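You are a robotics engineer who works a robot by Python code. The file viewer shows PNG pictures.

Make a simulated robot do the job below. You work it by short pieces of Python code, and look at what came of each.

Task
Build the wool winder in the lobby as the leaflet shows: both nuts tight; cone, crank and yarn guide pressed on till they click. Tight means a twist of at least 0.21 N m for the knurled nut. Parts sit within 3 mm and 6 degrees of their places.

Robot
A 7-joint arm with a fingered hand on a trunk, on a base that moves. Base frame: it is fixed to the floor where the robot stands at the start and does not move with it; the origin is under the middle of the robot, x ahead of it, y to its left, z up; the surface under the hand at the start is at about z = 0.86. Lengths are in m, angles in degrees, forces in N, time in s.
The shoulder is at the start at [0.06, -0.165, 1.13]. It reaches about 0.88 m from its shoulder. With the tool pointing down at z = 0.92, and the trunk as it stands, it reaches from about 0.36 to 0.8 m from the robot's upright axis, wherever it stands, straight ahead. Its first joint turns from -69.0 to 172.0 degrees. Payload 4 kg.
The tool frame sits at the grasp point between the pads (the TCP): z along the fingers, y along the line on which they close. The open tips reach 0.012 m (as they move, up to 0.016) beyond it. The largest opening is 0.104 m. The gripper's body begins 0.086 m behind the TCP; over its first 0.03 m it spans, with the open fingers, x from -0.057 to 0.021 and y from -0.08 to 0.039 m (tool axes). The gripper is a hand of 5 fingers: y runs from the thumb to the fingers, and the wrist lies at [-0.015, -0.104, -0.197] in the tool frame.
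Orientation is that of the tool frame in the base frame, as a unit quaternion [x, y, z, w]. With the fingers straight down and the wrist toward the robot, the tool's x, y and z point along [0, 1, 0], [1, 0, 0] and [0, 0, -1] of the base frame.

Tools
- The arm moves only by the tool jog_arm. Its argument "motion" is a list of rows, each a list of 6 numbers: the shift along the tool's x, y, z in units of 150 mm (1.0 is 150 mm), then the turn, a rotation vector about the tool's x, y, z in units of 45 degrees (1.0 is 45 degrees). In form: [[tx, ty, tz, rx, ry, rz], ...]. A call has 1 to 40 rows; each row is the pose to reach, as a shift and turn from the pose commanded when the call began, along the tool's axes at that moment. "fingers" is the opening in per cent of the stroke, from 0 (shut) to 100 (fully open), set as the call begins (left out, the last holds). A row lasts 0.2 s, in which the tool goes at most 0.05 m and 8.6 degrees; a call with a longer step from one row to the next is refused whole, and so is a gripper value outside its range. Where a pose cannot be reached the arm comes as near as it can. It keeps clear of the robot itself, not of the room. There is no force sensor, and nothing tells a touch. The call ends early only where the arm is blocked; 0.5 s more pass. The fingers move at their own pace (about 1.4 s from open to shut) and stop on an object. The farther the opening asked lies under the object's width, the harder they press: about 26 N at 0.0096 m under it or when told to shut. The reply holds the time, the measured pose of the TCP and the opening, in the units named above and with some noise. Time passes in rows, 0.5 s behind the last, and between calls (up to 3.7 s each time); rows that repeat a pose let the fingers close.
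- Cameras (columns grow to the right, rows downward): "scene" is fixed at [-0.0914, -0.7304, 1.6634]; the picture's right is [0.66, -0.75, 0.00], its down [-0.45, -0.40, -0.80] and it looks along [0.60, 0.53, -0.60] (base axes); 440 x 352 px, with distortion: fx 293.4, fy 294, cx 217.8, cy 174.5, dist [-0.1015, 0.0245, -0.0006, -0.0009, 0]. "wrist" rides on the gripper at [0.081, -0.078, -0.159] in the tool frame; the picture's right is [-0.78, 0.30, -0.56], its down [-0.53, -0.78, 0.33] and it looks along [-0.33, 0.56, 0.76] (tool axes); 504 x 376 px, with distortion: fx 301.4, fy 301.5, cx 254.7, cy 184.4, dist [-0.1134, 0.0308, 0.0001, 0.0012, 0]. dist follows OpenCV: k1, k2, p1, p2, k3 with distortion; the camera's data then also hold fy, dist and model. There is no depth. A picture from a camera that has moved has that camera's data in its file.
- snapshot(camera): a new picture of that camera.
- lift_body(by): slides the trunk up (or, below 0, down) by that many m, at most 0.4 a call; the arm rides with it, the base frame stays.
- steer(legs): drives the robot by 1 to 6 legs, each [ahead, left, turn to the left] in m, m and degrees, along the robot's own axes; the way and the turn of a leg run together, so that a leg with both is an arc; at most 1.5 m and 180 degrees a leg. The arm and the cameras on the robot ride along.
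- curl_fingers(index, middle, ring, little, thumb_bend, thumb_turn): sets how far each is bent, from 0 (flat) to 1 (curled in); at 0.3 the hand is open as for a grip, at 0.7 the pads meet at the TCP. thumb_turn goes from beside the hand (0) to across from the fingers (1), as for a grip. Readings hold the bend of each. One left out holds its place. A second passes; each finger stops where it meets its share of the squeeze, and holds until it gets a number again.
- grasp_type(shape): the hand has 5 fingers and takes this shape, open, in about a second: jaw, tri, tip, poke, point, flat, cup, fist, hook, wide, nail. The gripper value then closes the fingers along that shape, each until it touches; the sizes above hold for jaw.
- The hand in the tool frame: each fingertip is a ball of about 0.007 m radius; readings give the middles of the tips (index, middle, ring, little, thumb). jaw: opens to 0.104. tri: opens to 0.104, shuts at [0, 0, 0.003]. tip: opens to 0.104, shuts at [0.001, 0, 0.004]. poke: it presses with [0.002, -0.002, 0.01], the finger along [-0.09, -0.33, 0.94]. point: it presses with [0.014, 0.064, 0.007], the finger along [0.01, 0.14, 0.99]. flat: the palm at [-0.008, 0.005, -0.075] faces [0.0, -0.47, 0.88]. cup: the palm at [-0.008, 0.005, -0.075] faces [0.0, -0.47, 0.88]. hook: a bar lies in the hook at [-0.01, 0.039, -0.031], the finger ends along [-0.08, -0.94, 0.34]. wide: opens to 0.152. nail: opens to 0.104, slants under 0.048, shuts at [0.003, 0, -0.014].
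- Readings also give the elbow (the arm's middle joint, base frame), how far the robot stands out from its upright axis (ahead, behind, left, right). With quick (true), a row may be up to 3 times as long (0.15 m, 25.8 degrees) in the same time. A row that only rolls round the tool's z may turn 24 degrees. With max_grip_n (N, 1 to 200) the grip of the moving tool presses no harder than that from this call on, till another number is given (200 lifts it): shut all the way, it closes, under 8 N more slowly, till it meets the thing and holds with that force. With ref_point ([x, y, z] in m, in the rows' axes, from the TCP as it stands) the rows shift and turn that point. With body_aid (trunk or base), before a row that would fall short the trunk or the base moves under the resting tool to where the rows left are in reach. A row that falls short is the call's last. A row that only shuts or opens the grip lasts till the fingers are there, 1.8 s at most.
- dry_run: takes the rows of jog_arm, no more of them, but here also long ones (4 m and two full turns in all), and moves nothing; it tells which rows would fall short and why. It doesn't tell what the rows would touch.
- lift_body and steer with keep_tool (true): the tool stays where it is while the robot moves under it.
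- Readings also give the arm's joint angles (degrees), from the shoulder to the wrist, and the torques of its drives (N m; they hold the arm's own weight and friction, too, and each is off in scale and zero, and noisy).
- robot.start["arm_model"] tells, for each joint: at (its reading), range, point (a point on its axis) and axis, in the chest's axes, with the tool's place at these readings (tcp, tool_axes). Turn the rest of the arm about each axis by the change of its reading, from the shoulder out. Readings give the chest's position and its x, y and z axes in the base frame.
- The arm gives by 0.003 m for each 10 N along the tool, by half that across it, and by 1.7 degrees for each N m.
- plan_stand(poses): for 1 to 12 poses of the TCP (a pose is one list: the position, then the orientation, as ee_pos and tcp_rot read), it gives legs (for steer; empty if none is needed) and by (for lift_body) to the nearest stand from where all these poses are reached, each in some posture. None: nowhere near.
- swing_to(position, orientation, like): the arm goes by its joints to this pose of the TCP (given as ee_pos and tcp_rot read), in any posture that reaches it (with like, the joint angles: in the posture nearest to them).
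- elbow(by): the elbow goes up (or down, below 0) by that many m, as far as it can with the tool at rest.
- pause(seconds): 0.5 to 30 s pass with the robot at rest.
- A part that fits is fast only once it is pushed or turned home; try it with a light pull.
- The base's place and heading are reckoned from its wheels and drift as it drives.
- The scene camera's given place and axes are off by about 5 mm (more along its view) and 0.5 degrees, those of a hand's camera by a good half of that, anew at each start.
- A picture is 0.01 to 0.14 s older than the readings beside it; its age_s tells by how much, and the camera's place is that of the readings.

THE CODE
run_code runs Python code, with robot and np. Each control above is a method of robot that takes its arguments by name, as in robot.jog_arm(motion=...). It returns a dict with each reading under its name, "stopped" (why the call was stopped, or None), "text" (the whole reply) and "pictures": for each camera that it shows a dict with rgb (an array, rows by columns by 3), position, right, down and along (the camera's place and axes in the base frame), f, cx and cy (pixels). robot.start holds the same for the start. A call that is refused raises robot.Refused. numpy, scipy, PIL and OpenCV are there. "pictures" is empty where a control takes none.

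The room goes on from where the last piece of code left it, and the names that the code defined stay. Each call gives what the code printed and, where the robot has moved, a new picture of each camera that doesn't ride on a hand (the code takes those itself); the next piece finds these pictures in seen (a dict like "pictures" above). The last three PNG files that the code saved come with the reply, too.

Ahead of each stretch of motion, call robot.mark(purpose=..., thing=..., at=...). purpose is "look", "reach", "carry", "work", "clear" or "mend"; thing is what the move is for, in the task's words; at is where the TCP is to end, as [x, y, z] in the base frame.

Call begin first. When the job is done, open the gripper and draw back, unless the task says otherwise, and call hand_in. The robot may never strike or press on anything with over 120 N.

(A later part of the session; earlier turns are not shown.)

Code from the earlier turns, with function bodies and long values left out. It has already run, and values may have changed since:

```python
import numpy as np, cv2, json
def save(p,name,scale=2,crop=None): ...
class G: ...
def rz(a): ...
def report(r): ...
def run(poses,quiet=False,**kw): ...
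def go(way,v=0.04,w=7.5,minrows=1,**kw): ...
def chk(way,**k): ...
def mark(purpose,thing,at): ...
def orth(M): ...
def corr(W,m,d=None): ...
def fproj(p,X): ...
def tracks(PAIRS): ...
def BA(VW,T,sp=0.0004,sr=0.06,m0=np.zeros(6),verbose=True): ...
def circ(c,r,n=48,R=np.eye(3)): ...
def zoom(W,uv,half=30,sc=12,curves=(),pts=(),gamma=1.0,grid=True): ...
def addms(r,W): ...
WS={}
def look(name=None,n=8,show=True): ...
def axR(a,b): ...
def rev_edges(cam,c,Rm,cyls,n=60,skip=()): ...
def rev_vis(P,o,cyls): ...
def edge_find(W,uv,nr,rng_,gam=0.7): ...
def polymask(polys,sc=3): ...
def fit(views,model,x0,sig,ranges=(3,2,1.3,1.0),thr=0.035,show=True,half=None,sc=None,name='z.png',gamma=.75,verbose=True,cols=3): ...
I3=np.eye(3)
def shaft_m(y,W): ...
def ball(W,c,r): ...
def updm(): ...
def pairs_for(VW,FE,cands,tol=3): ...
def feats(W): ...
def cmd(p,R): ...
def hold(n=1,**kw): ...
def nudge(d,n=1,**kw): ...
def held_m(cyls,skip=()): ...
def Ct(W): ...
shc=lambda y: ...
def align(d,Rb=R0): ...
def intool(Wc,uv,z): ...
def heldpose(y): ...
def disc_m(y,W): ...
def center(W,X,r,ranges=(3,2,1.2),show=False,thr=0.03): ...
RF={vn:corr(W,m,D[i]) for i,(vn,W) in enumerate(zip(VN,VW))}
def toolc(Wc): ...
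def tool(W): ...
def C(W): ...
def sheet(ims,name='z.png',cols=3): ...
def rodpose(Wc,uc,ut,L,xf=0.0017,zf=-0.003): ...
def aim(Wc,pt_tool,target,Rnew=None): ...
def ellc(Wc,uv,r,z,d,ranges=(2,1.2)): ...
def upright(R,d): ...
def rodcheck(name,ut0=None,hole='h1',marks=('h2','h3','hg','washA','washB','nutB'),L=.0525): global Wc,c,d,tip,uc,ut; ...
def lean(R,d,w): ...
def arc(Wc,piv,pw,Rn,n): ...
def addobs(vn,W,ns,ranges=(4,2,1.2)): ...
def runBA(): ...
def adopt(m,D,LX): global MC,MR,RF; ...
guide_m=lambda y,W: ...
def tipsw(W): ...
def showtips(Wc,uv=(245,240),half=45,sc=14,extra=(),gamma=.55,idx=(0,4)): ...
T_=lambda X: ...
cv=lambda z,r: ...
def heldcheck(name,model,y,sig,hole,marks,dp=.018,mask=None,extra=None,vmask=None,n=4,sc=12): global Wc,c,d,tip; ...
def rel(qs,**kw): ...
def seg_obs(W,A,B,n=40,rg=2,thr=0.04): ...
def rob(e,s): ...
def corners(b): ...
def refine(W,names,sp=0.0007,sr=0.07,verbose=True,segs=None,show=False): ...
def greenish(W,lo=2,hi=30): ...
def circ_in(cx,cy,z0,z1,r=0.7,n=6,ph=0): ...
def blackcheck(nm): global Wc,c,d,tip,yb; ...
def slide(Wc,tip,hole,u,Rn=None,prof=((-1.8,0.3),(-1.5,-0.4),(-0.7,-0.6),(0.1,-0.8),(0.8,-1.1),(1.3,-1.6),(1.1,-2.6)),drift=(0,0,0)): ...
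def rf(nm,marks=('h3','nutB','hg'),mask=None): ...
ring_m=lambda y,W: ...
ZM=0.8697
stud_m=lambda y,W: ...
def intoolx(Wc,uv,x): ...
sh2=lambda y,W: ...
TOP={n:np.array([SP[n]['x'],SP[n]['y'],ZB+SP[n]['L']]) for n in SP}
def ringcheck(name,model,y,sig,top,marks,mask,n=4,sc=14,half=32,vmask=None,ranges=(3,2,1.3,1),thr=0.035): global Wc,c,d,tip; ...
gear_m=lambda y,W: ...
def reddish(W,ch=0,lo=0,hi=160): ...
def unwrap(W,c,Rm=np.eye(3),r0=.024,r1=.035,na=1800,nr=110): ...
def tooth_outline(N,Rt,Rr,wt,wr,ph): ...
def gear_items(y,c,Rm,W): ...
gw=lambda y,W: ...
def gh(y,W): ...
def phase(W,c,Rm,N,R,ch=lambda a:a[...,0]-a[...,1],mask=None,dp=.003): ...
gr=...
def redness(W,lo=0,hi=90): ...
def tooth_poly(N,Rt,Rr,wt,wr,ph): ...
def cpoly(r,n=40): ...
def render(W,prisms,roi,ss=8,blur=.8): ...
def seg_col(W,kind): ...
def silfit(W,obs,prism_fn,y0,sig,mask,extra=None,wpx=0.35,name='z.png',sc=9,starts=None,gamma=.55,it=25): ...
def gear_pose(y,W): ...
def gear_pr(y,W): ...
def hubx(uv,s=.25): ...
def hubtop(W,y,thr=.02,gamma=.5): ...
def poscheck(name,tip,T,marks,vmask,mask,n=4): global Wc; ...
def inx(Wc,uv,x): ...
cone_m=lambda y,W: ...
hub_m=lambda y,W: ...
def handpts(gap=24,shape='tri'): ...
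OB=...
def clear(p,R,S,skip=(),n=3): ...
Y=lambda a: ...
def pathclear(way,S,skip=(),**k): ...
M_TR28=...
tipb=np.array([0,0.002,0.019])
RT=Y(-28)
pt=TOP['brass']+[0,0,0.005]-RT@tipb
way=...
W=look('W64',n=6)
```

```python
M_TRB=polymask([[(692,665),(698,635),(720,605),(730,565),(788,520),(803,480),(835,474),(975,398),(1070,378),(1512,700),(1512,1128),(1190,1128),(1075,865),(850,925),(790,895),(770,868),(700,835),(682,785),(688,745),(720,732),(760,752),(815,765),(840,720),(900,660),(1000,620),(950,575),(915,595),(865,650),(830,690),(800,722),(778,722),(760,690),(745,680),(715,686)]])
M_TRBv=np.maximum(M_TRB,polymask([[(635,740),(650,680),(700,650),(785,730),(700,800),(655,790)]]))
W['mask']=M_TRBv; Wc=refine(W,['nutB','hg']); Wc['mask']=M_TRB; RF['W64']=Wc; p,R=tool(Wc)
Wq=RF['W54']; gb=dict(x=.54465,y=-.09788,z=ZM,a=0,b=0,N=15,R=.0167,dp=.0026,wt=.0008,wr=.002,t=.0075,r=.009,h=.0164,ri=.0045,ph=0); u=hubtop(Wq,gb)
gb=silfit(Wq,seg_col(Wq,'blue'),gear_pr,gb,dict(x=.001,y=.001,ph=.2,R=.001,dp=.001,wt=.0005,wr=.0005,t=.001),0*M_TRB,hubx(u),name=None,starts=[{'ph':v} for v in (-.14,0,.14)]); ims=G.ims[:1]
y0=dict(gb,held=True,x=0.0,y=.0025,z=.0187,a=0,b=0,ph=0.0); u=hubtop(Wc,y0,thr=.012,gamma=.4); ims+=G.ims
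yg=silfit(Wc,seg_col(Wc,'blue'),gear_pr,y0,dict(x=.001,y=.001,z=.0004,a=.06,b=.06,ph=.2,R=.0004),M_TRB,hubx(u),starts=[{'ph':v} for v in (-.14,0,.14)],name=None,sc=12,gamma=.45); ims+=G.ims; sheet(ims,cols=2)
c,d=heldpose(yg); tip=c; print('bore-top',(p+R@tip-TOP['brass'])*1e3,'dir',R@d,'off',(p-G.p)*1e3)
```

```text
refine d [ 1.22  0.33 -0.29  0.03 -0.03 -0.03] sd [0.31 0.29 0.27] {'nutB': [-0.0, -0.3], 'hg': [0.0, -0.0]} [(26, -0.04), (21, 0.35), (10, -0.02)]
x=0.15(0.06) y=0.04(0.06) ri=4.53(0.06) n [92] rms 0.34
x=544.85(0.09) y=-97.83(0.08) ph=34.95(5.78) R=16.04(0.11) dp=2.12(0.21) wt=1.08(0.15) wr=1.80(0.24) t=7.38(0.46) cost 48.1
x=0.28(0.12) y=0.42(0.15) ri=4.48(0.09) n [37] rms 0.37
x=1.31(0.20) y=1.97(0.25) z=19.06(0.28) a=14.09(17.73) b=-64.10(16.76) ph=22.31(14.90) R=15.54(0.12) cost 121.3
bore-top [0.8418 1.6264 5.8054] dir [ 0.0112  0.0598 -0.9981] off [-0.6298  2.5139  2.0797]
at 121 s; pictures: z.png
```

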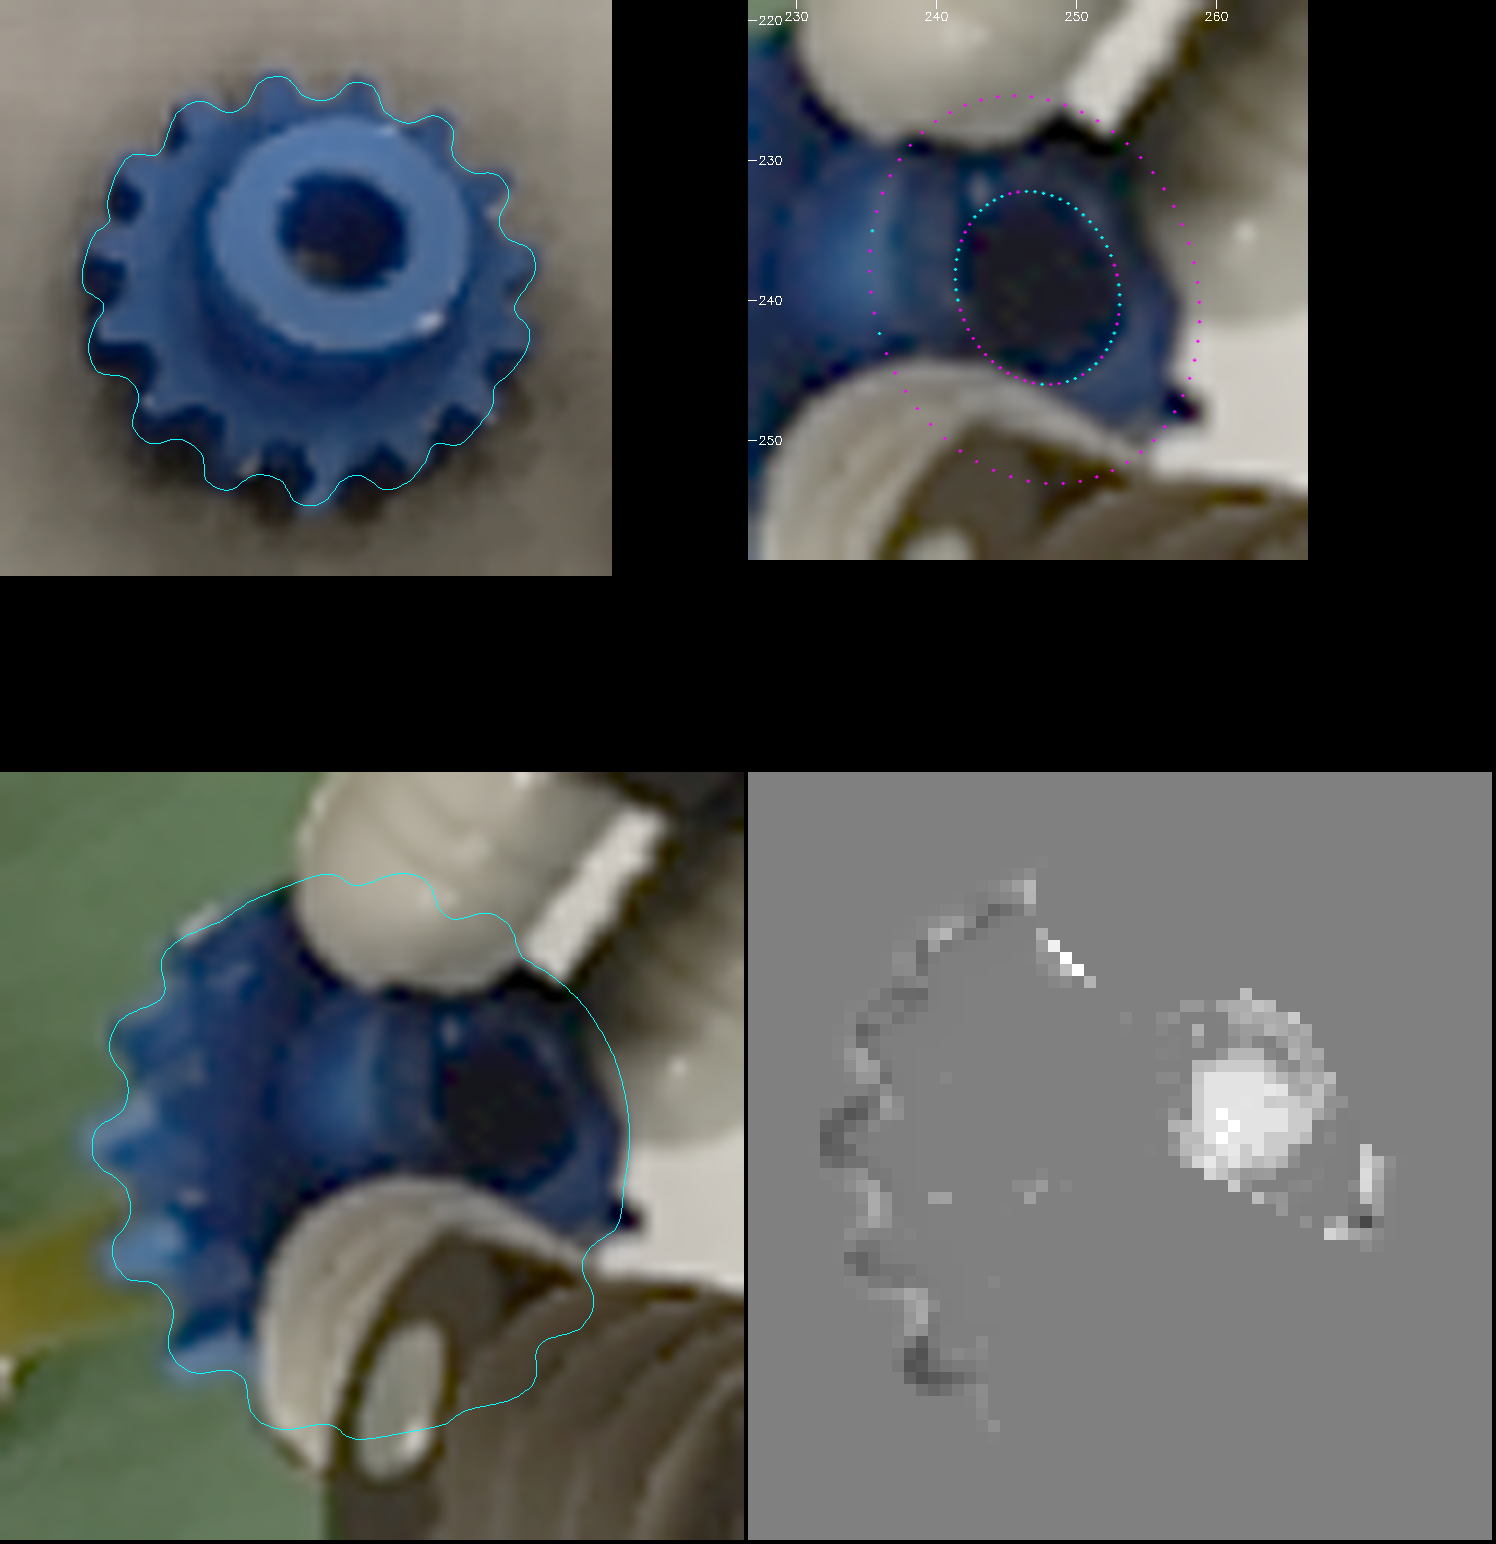

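```python
tip=np.array([0.0007,0.0021,0.0188]); T=TOP['brass']; print((p+R@tip-T)*1e3)
Rn=lean(R,d,[0.005,0.035,-1]); dr=np.array([-0.2,0,-0.5])*1e-3
run([aim(Wc,tip,T+np.array(q)*1e-3-dr,Rn) for q in [(0.1,0.2,3.5),(0,0,1.5),(0,0,0),(0,0,-1.5),(0,0,-3),(0,0,-4.5)]])
print(np.round(G.last['fingertips'],4))
poscheck('W65',tip,T,['nutB','hg'],M_TRBv,M_TRB)
sheet([zoom(RF['W64'],(237,243),35,12,gamma=.45),zoom(Wc,(237,243),35,12,gamma=.45)])
```

```text
[0.6698 1.027  6.0676]
t 122.6 stop None pos [ 0.5499 -0.3795  0.9737] err mm [-0.8  1.   1.6] rot [-0.3 -0.1  0. ] gap 0.0126 q [97.4, 73.2, -110.4, 106.0, 50.7, -62.9, 73.6]
[[ 0.0083  0.0112  0.0029]
 [-0.0094  0.0117  0.0049]
 [-0.0246 -0.0045 -0.0661]
 [-0.0373 -0.0062 -0.0701]
 [-0.0006 -0.0129  0.0022]]
tool [ 0.5494 -0.3775  0.975 ] off mm [-1.31  2.98  2.88] rot [-0.22 -0.09  0.07]
refine d [ 0.41 -0.7  -0.59 -0.02  0.   -0.02] sd [0.31 0.27 0.29] {'nutB': [0.1, -0.1]} [(25, -0.04), (11, 0.25), (10, -0.02)]
p [ 549.73 -378.3   974.46] off [-0.94  2.21  2.33] tip-T [ 0.02 -0.29 -3.74]
at 123 s; pictures: scene, z.png
```

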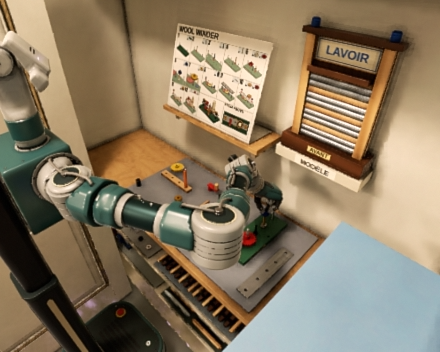

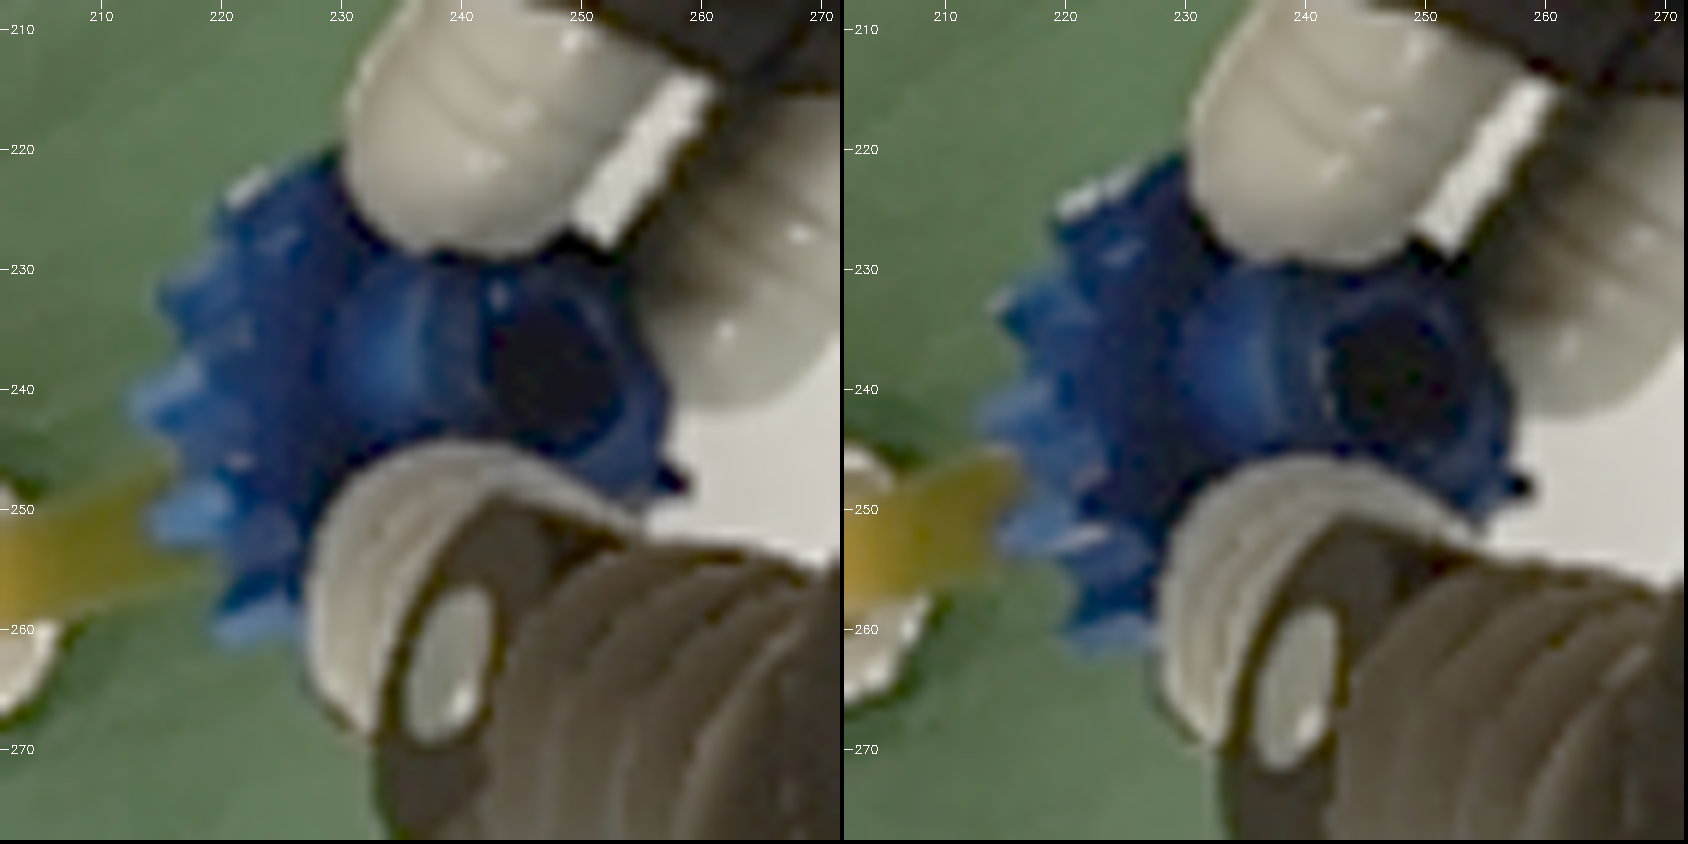

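```python
p,R=tool(Wc); tip=np.array([0.0007,0.0016,0.0188]); ax=np.array([0.5516,-0.3789])
ps=[aim(Wc,tip,np.r_[T[:2],T[2]-z*1e-3],R) for z in (6.5,11)]
run(ps); print(np.round(G.last['fingertips'],4))
if G.last['ee_pos'][2]-G.p[2]<0.0035:
    zs=[18,26,34,42,50,55.5,58.5]
    run([aim(Wc,tip,np.r_[T[:2]+(ax-T[:2])*z/60,T[2]-z*1e-3-0.0004],rz(-13*min(1,(z-11)/35))@R) for z in zs])
poscheck('W66',tip,T,['nutB','hg'],M_TRBv,M_TRB); save(WS['W66'],'w.png',3)
```

```text
t 123.4 stop None pos [ 0.5489 -0.3812  0.9669] err mm [-2.2 -0.7  2. ] rot [-0.2 -0.   0. ] gap 0.0127 q [96.5, 73.1, -110.6, 105.6, 50.1, -62.1, 74.1]
[[ 0.0083  0.0112  0.0029]
 [-0.0085  0.0115  0.0038]
 [-0.0246 -0.0045 -0.0661]
 [-0.0373 -0.0062 -0.0701]
 [-0.0006 -0.0129  0.0022]]
t 124.9 stop None pos [ 0.551  -0.3788  0.921 ] err mm [-0.5  1.3 11.3] rot [-0.2 -0.7  0. ] gap 0.0121 q [89.5, 67.4, -110.7, 101.9, 44.2, -66.6, 92.0]
tool [ 0.5508 -0.3778  0.9206] off mm [-0.74  2.31 10.88] rot [-0.26 -0.46  0.04]
refine d [ 0.99  0.08  0.15  0.01 -0.03  0.02] sd [0.22 0.21 0.21] {'nutB': [-0.0, -0.0]} [(21, 0.04), (19, 0.04), (9, -0.0)]
p [ 551.89 -377.65  920.74] off [ 0.37  2.41 11.02] tip-T [  1.7    0.25 -57.46]
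at 125 s; pictures: scene, w.png
```

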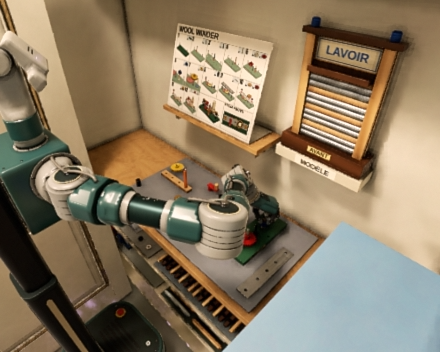

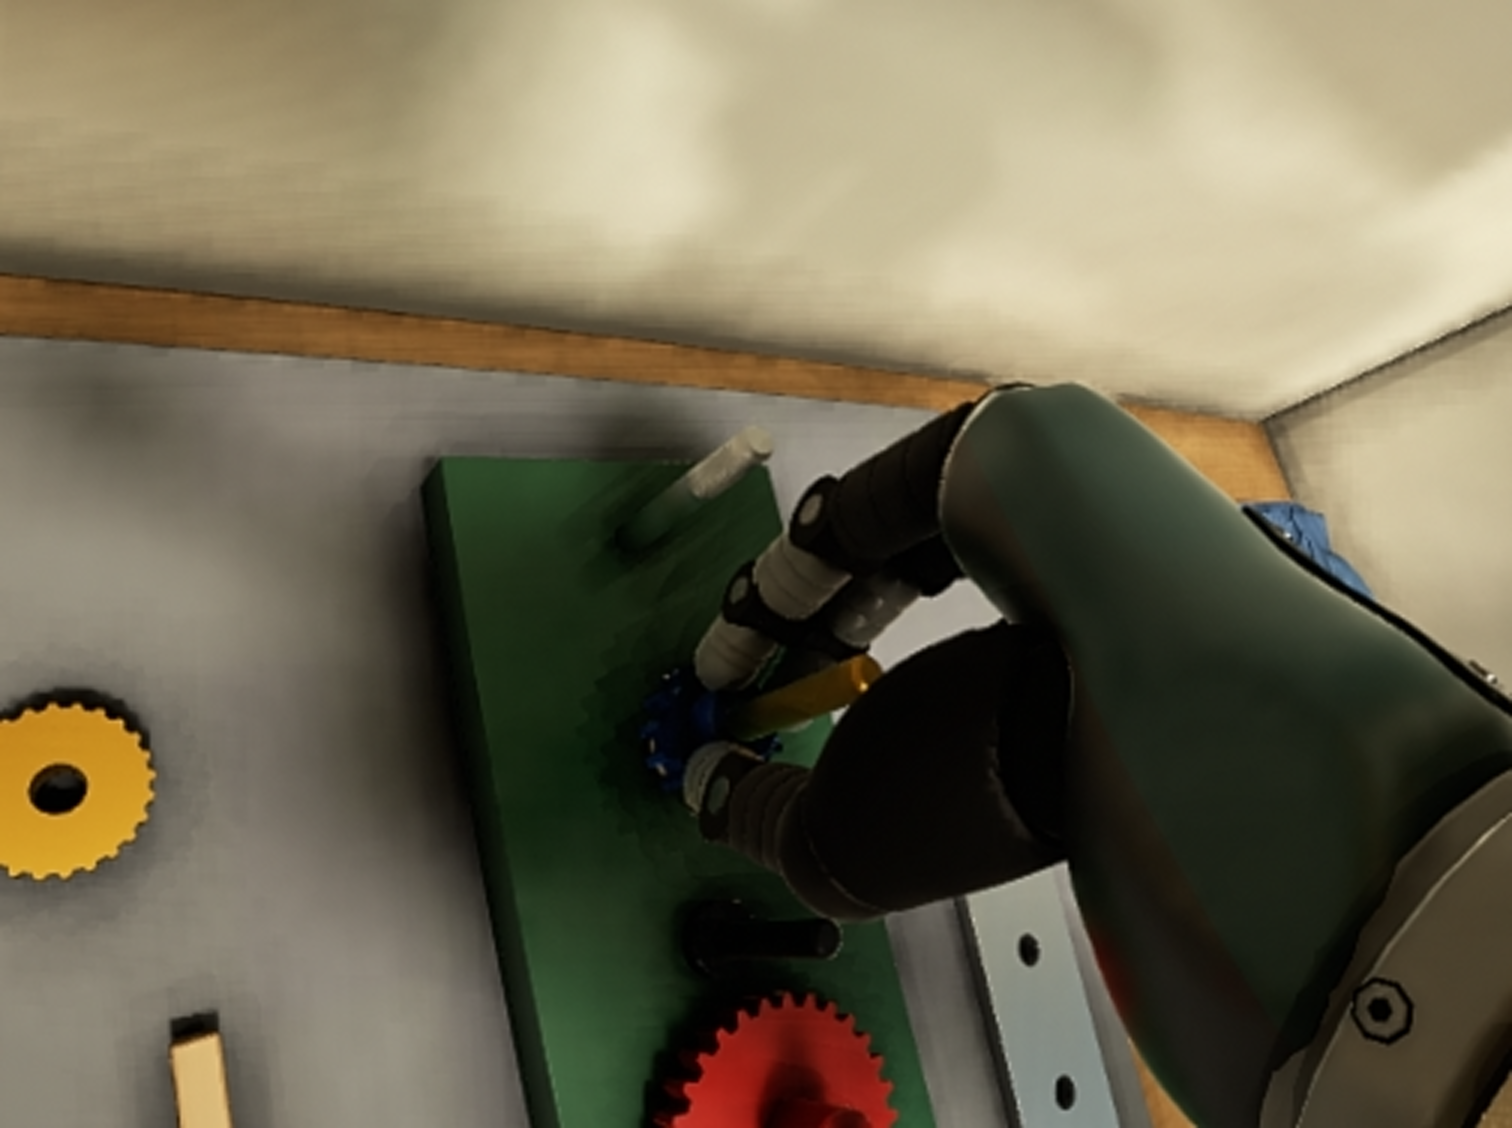

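```python
def aim(Wc,pt_tool,target,Rnew=None):
    p,R=tool(Wc); Rn=R if Rnew is None else Rnew; cp,cR=Wc['cmd']
    return (cp+(np.array(target)-Rn@pt_tool-p), Rn@R.T@cR)
print('cmd' in Wc, np.round(G.last['fingertips'],4))
mark('clear','blue gear',[0.551,-0.378,0.975])
run([(G.p+[0,0,0.006],G.R),(G.p+[0,0,0.0095],G.R)],fingers=24)
poscheck('W67',tip,T,['nutB','hg'],M_TRBv,M_TR28); save(WS['W67'],'w.png',3)
sheet([zoom(C(WS['W66']),(250,238),50,9,gamma=.45),zoom(Wc,(250,238),50,9,gamma=.45)])
```

```text
True [[ 0.0083  0.0112  0.0029]
 [-0.0093  0.0107  0.0025]
 [-0.0246 -0.0045 -0.0661]
 [-0.0373 -0.0062 -0.0701]
 [-0.0001 -0.013   0.0031]]
t 125.8 stop None pos [ 0.5504 -0.3801  0.9206] err mm [-1.1 -0.   1.4] rot [-0.2  0.1  0.2] gap 0.0186 q [89.7, 67.7, -110.4, 102.4, 44.8, -67.3, 91.4]
tool [ 0.5502 -0.378   0.9195] off mm [-1.28  2.05  0.28] rot [-0.13  0.06  0.11]
refine d [ 0.86  0.25  1.29 -0.04  0.01  0.04] sd [0.22 0.21 0.22] {'nutB': [-0.0, -0.1]} [(19, -0.05), (17, 0.57), (11, -0.08)]
p [ 551.15 -377.87  920.86] off [-0.36  2.2   1.64] tip-T [  0.78   0.06 -57.35]
at 126 s; pictures: scene, w.png, z.png
```

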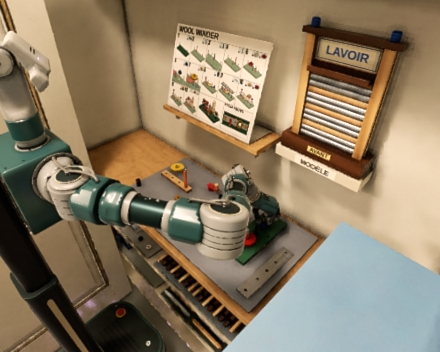

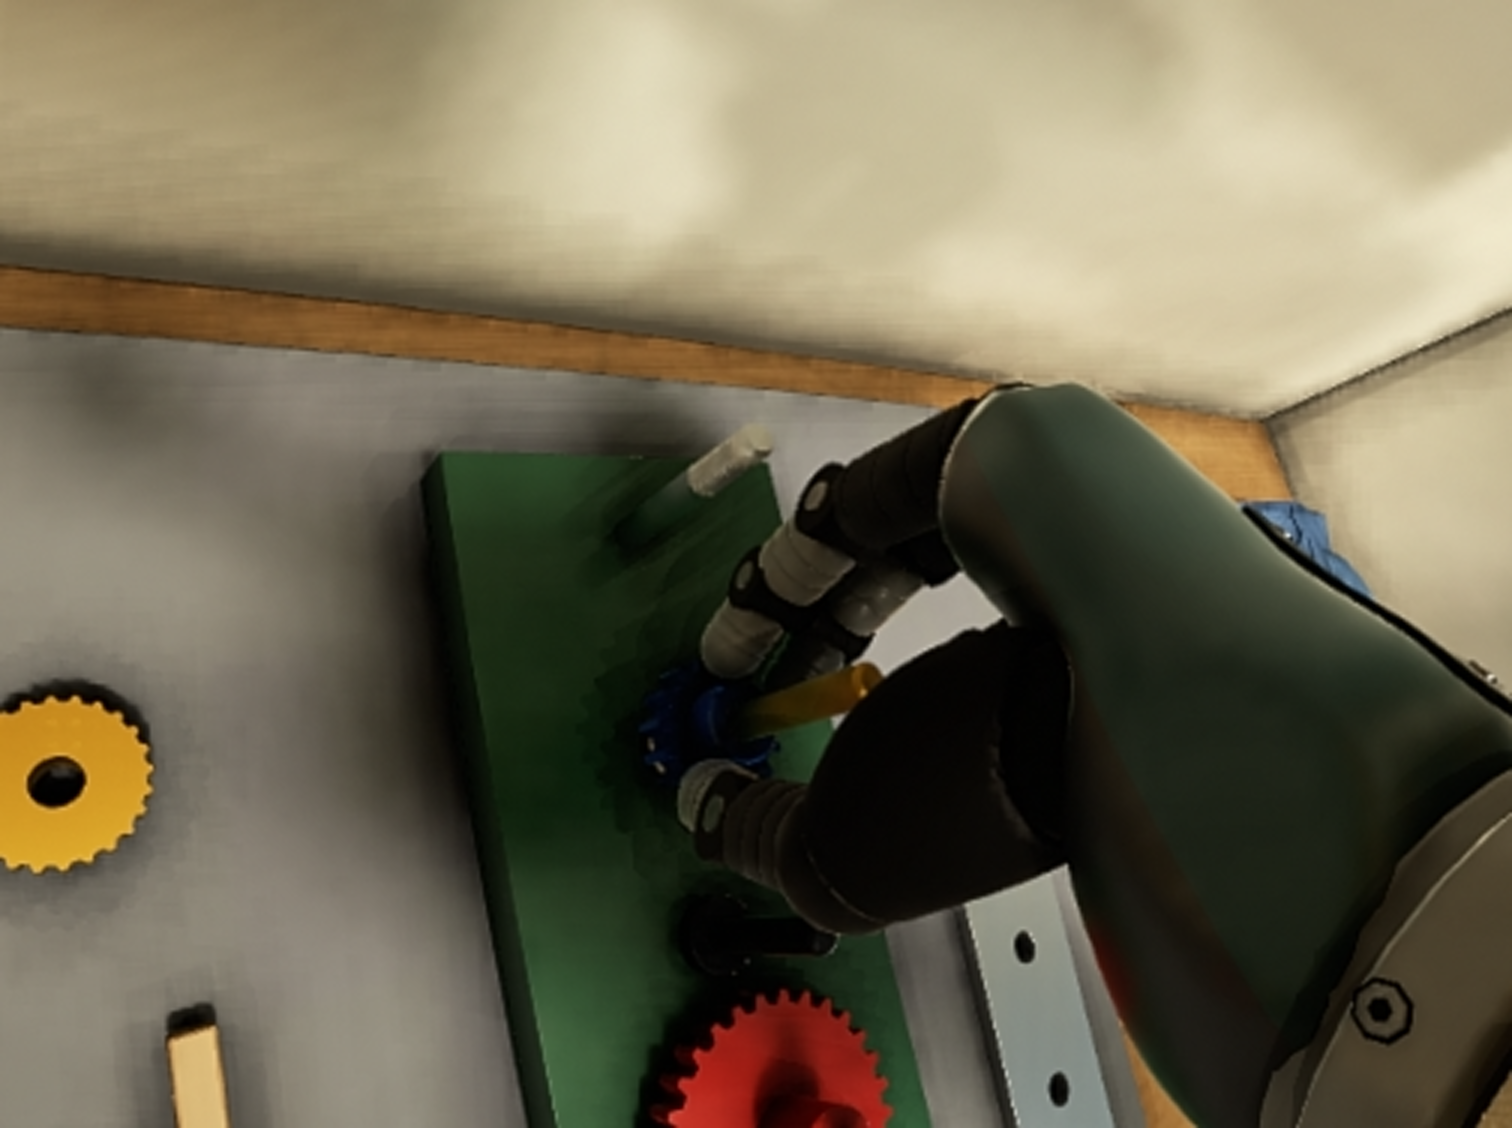

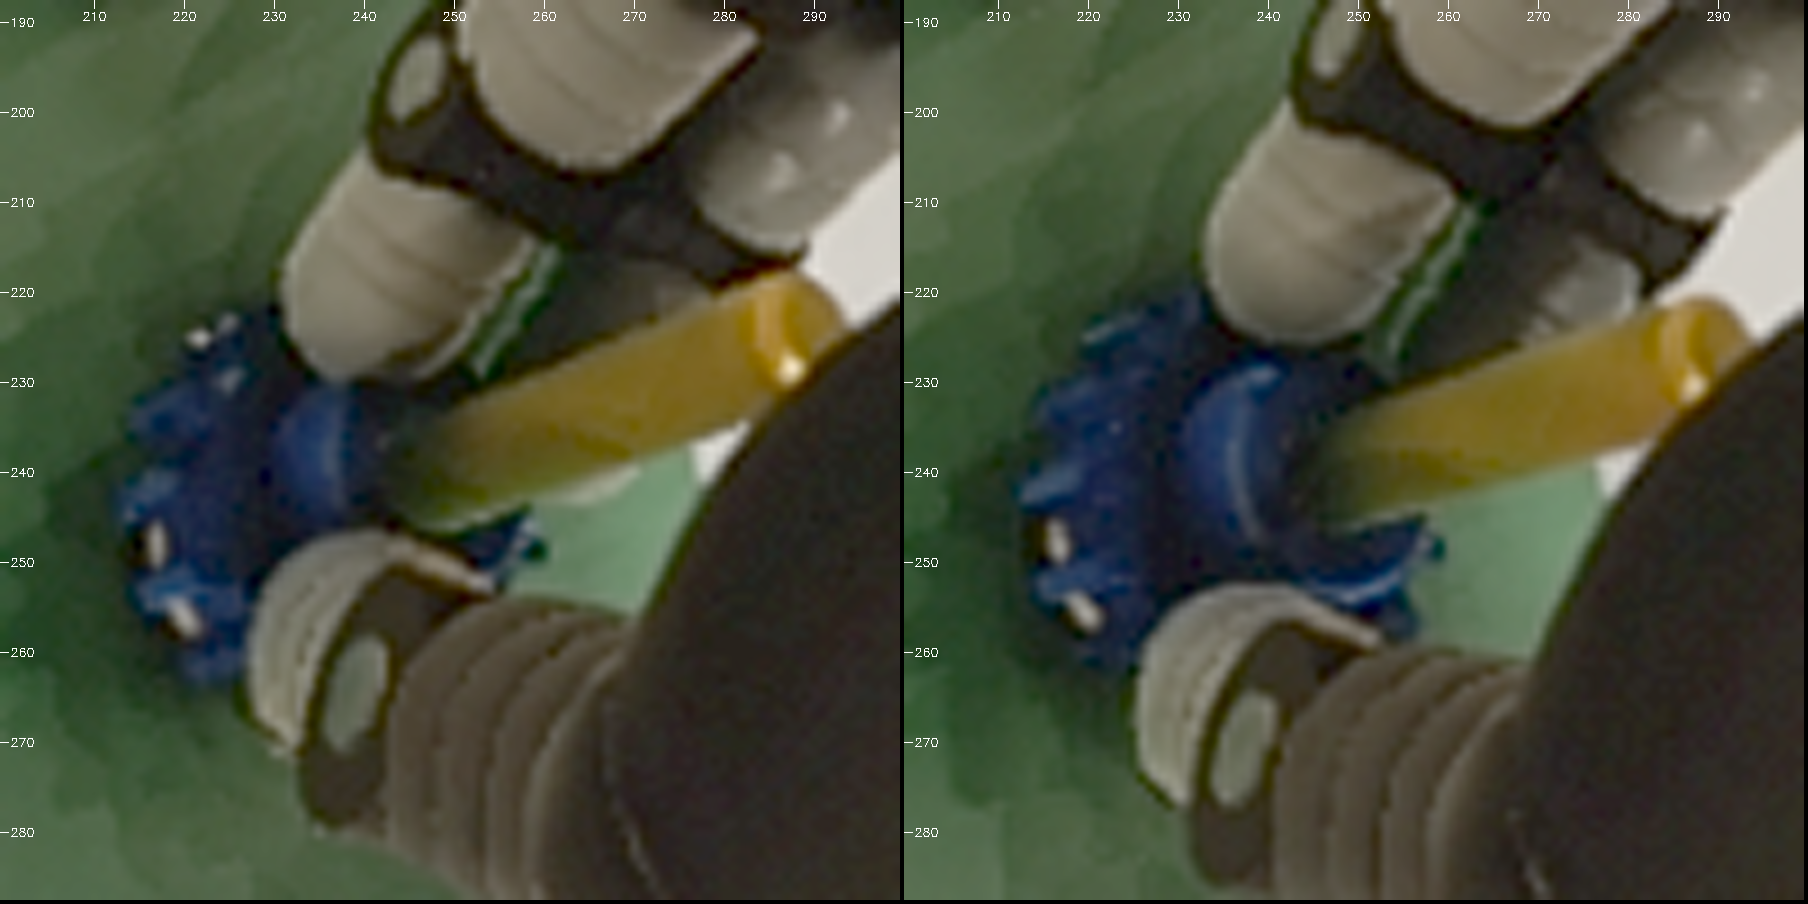

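```python
G.off=np.array([-0.6,2.2,1.8])*1e-3
go([(G.p+[0,0,0.03],G.R),(G.p+[0,0,0.058],rz(12)@G.R)],v=0.03,fingers=30)
```

```text
t 127.1 stop None pos [ 0.55   -0.3791  0.9781] err mm [-1.5  1.   0.9] rot [-0.1  0.1  0.2] gap 0.0312 q [96.6, 73.1, -108.7, 105.9, 51.2, -64.3, 73.7]
at 127 s; pictures: scene
```

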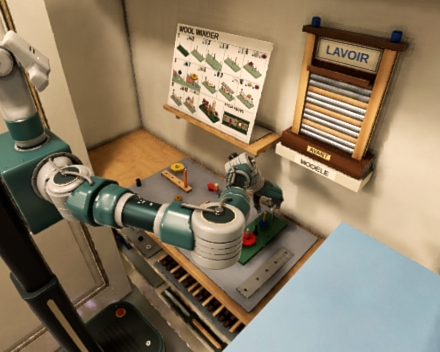

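```python
W=look('W68',n=8)
```

```text
tool [ 0.5487 -0.3778  0.9783] off mm [-2.86  2.28  1.04] rot [-0.02  0.24  0.1 ]
at 127 s; pictures: w.png
```

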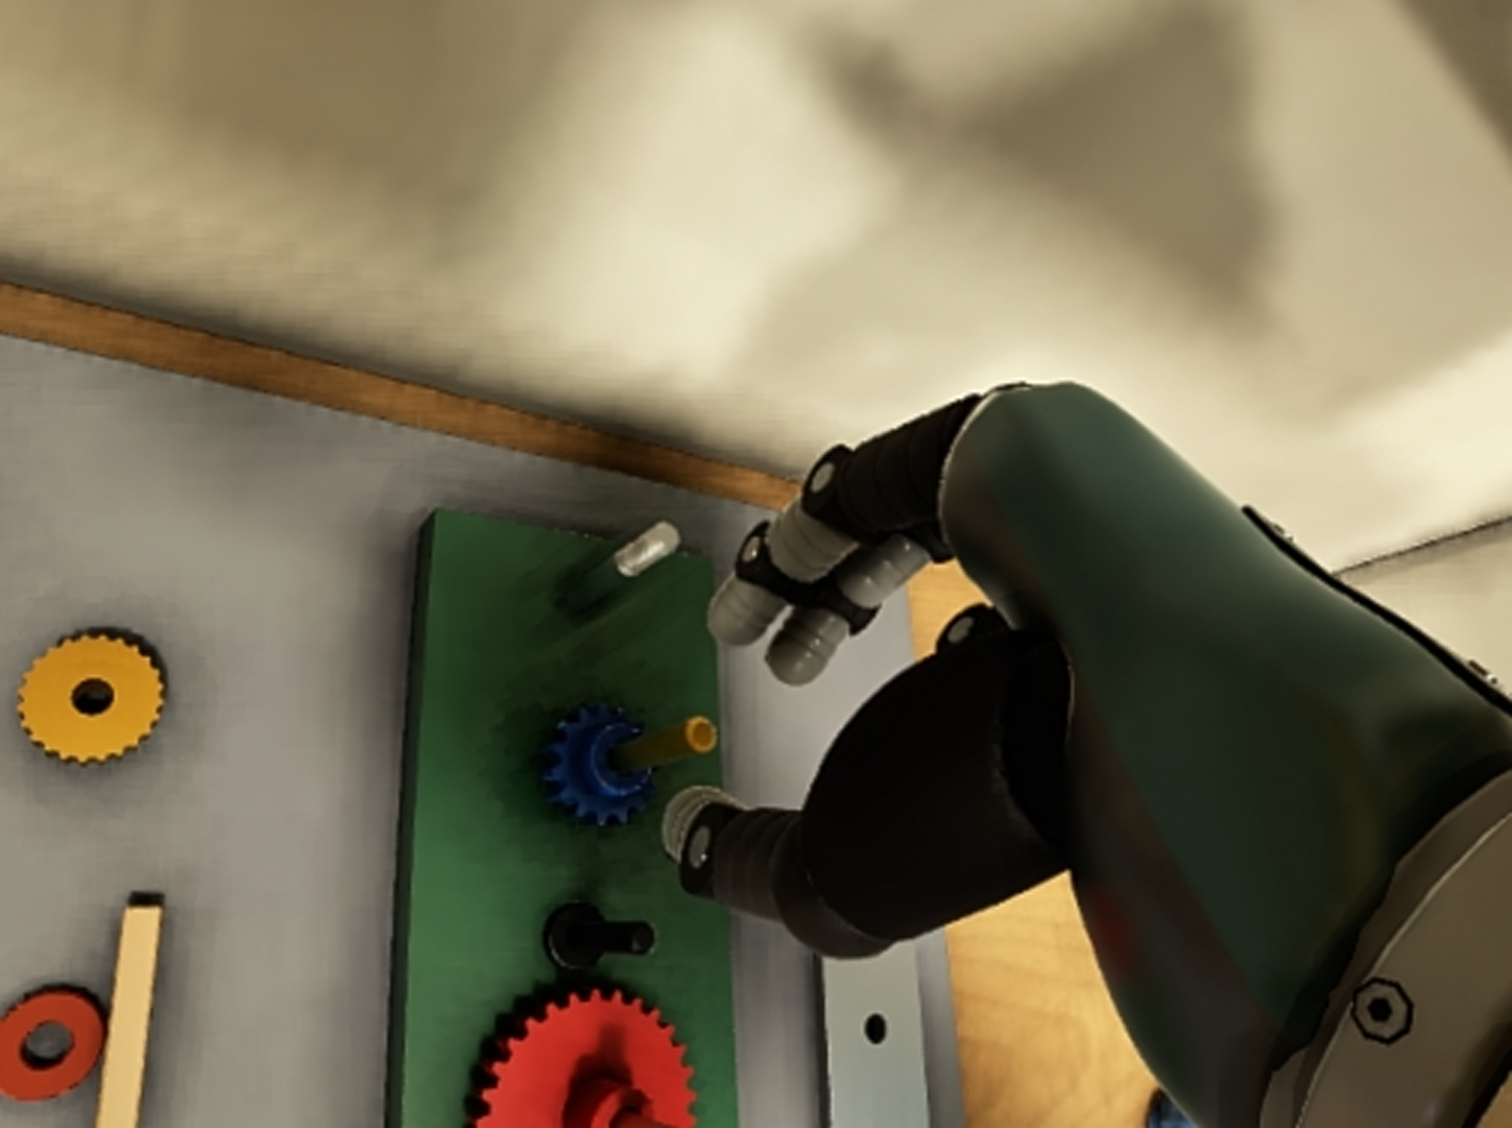

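```python
W['mask']=M_TR28; Wc=refine(W,['nutB']); Wc['mask']=M_TR28; RF['W68']=Wc
W67c=refine(WS['W67'],['nutB']); W67c['mask']=M_TR28
b0=dict(x=.5515,y=-.3788,z=.901,a=0,b=0,N=15,R=.0166,dp=.0028,wt=.0007,wr=.0019,t=.0075,r=.009,h=.0164,ri=0)
b0['ph'],q=phase(Wc,[.5515,-.3788,.9085],I3,15,.0166,ch=lambda a:a[...,2]-a[...,1]); print(b0['ph'],q)
bs=fit2([Wc],gw,b0,dict(x=.0003,y=.0003,z=.002,ph=.05),ranges=(2,1.3,1),sc=14,thr=.02,gamma=.5,name=None); ims=G.ims
r0=dict(gr,x=.4632,y=-.3733,z=.8917,t=.0075,ri=0)
r0['ph'],q=phase(Wc,[.4632,-.3733,.8992],I3,29,.0306); print(r0['ph'],q)
rs_=fit2([Wc,RF['W64'],W67c,RF['W61']],gw,r0,dict(x=.0003,y=.0003,z=.002,ph=.05),ranges=(2,1.3,1),sc=7,thr=.03,gamma=.6,name=None); ims+=G.ims
sheet(ims)
```

```text
refine d [ 1.18  0.01  0.74 -0.01 -0.02 -0.  ] sd [0.31 0.28 0.28] {'nutB': [-0.0, -0.2]} [(26, -0.05), (21, 0.35), (14, -0.06)]
refine d [ 0.86  0.25  1.29 -0.04  0.01  0.04] sd [0.22 0.21 0.22] {'nutB': [-0.0, -0.1]} [(19, -0.05), (17, 0.57), (11, -0.08)]
0.020872321713737534 2.381921953935633
x=551.63(0.09) y=-378.70(0.26) z=902.90(0.55) ph=20.13(8.93) n [119] rms 0.48
-0.10244587058685237 14.539327593673345
x=463.30(0.05) y=-373.07(0.08) z=893.17(0.11) ph=-94.91(2.34) n [90, 107, 81, 159] rms 0.43
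at 127 s; pictures: z.png
```

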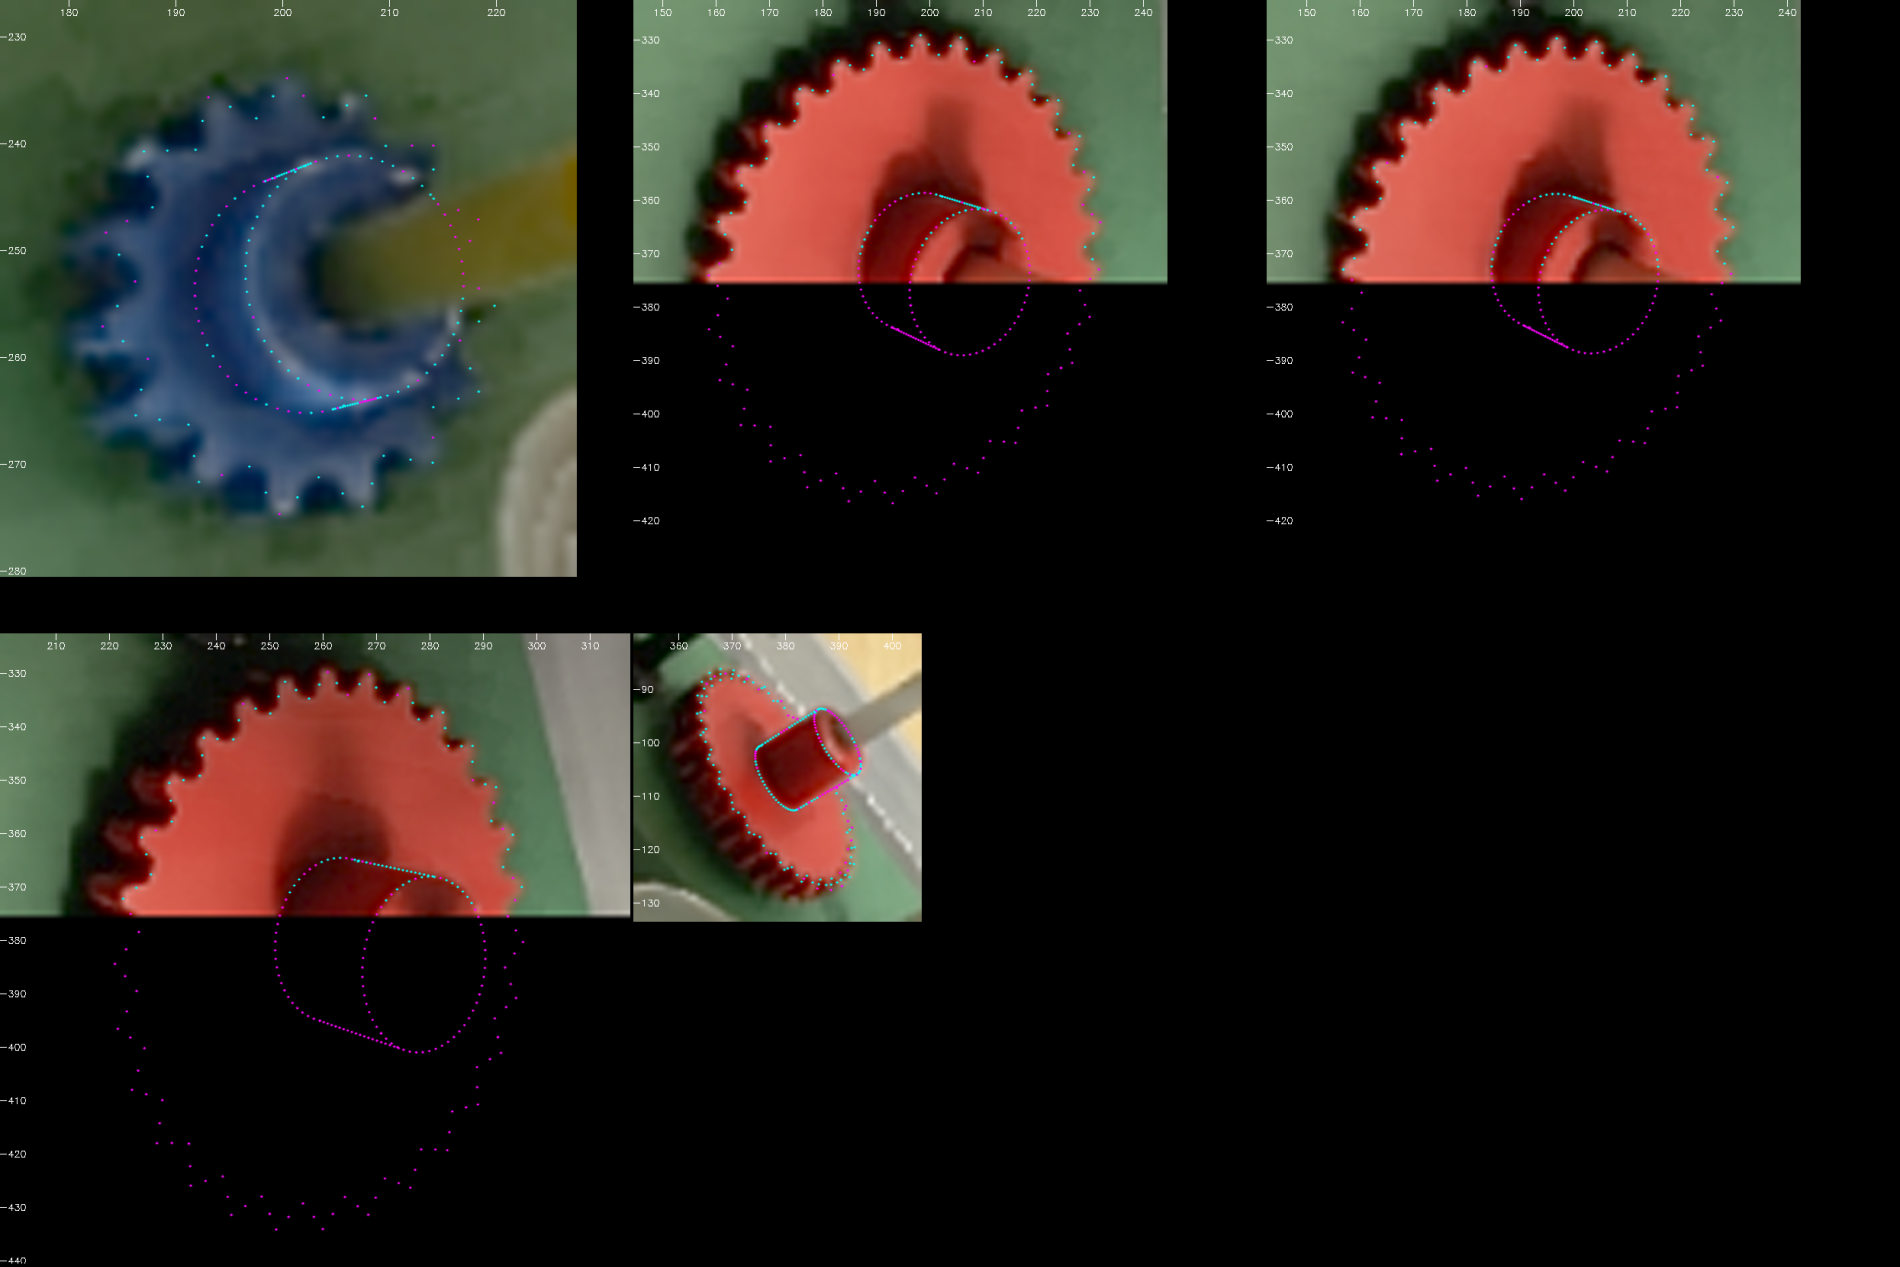

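```python
G.off=np.array([-0.8,2.0,0.8])*1e-3
OB['rack']=((.5312,.0812),.022,.884)
RY=Y(-5); py=np.array([.5967,.1233,.8967])-RY@np.array([0,0.002,0])
way=[cmd([0.52,-0.32,0.982],Y(-27)),cmd([0.445,-0.15,0.965],Y(-18)),cmd([0.435,0.01,0.955],Y(-10)),cmd([0.48,0.115,0.945],RY),cmd(py+[-0.03,0.003,0.034],RY),cmd(py+[0,0,0.02],RY)]
pathclear(way+[cmd(py,RY)],handpts(30)); r=chk(way+[cmd(py,RY)])
```

```text
[(9.6, 'brass'), (17.4, 'shelf'), (25.7, 'guidering'), (31.7, 'rack'), (33.3, 'wall'), (35.9, 'studF'), (36.5, 'guide')]
18 every row is in reach
at 127 s; pictures: scene
```

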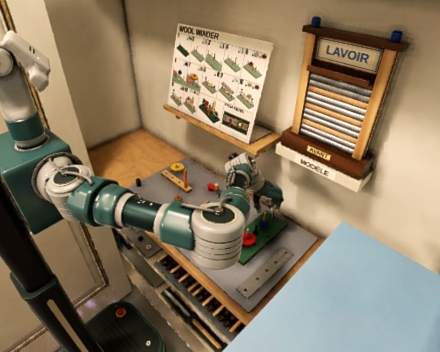

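```python
mark('reach','yellow gear',py)
go(way,v=0.045)
```

```text
t 131.4 stop None pos [0.5931 0.1213 0.9158] err mm [-2.4 -0.2 -0.1] rot [-0.  -0.3 -0.1] gap 0.0312 q [84.0, 5.8, -103.9, 82.0, 47.1, -73.6, 93.6]
at 131 s; pictures: scene
```

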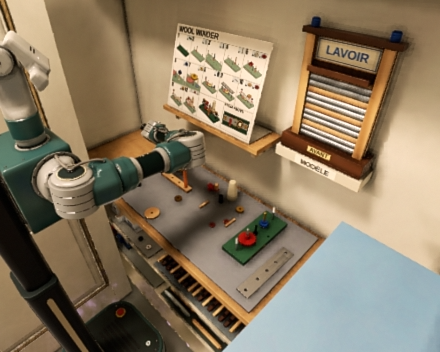

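```python
W=look('W69',n=8)
```

```text
tool [0.5924 0.1224 0.9155] off mm [-3.12  0.88 -0.41] rot [-0.18 -0.18 -0.2 ]
at 131 s; pictures: w.png
```

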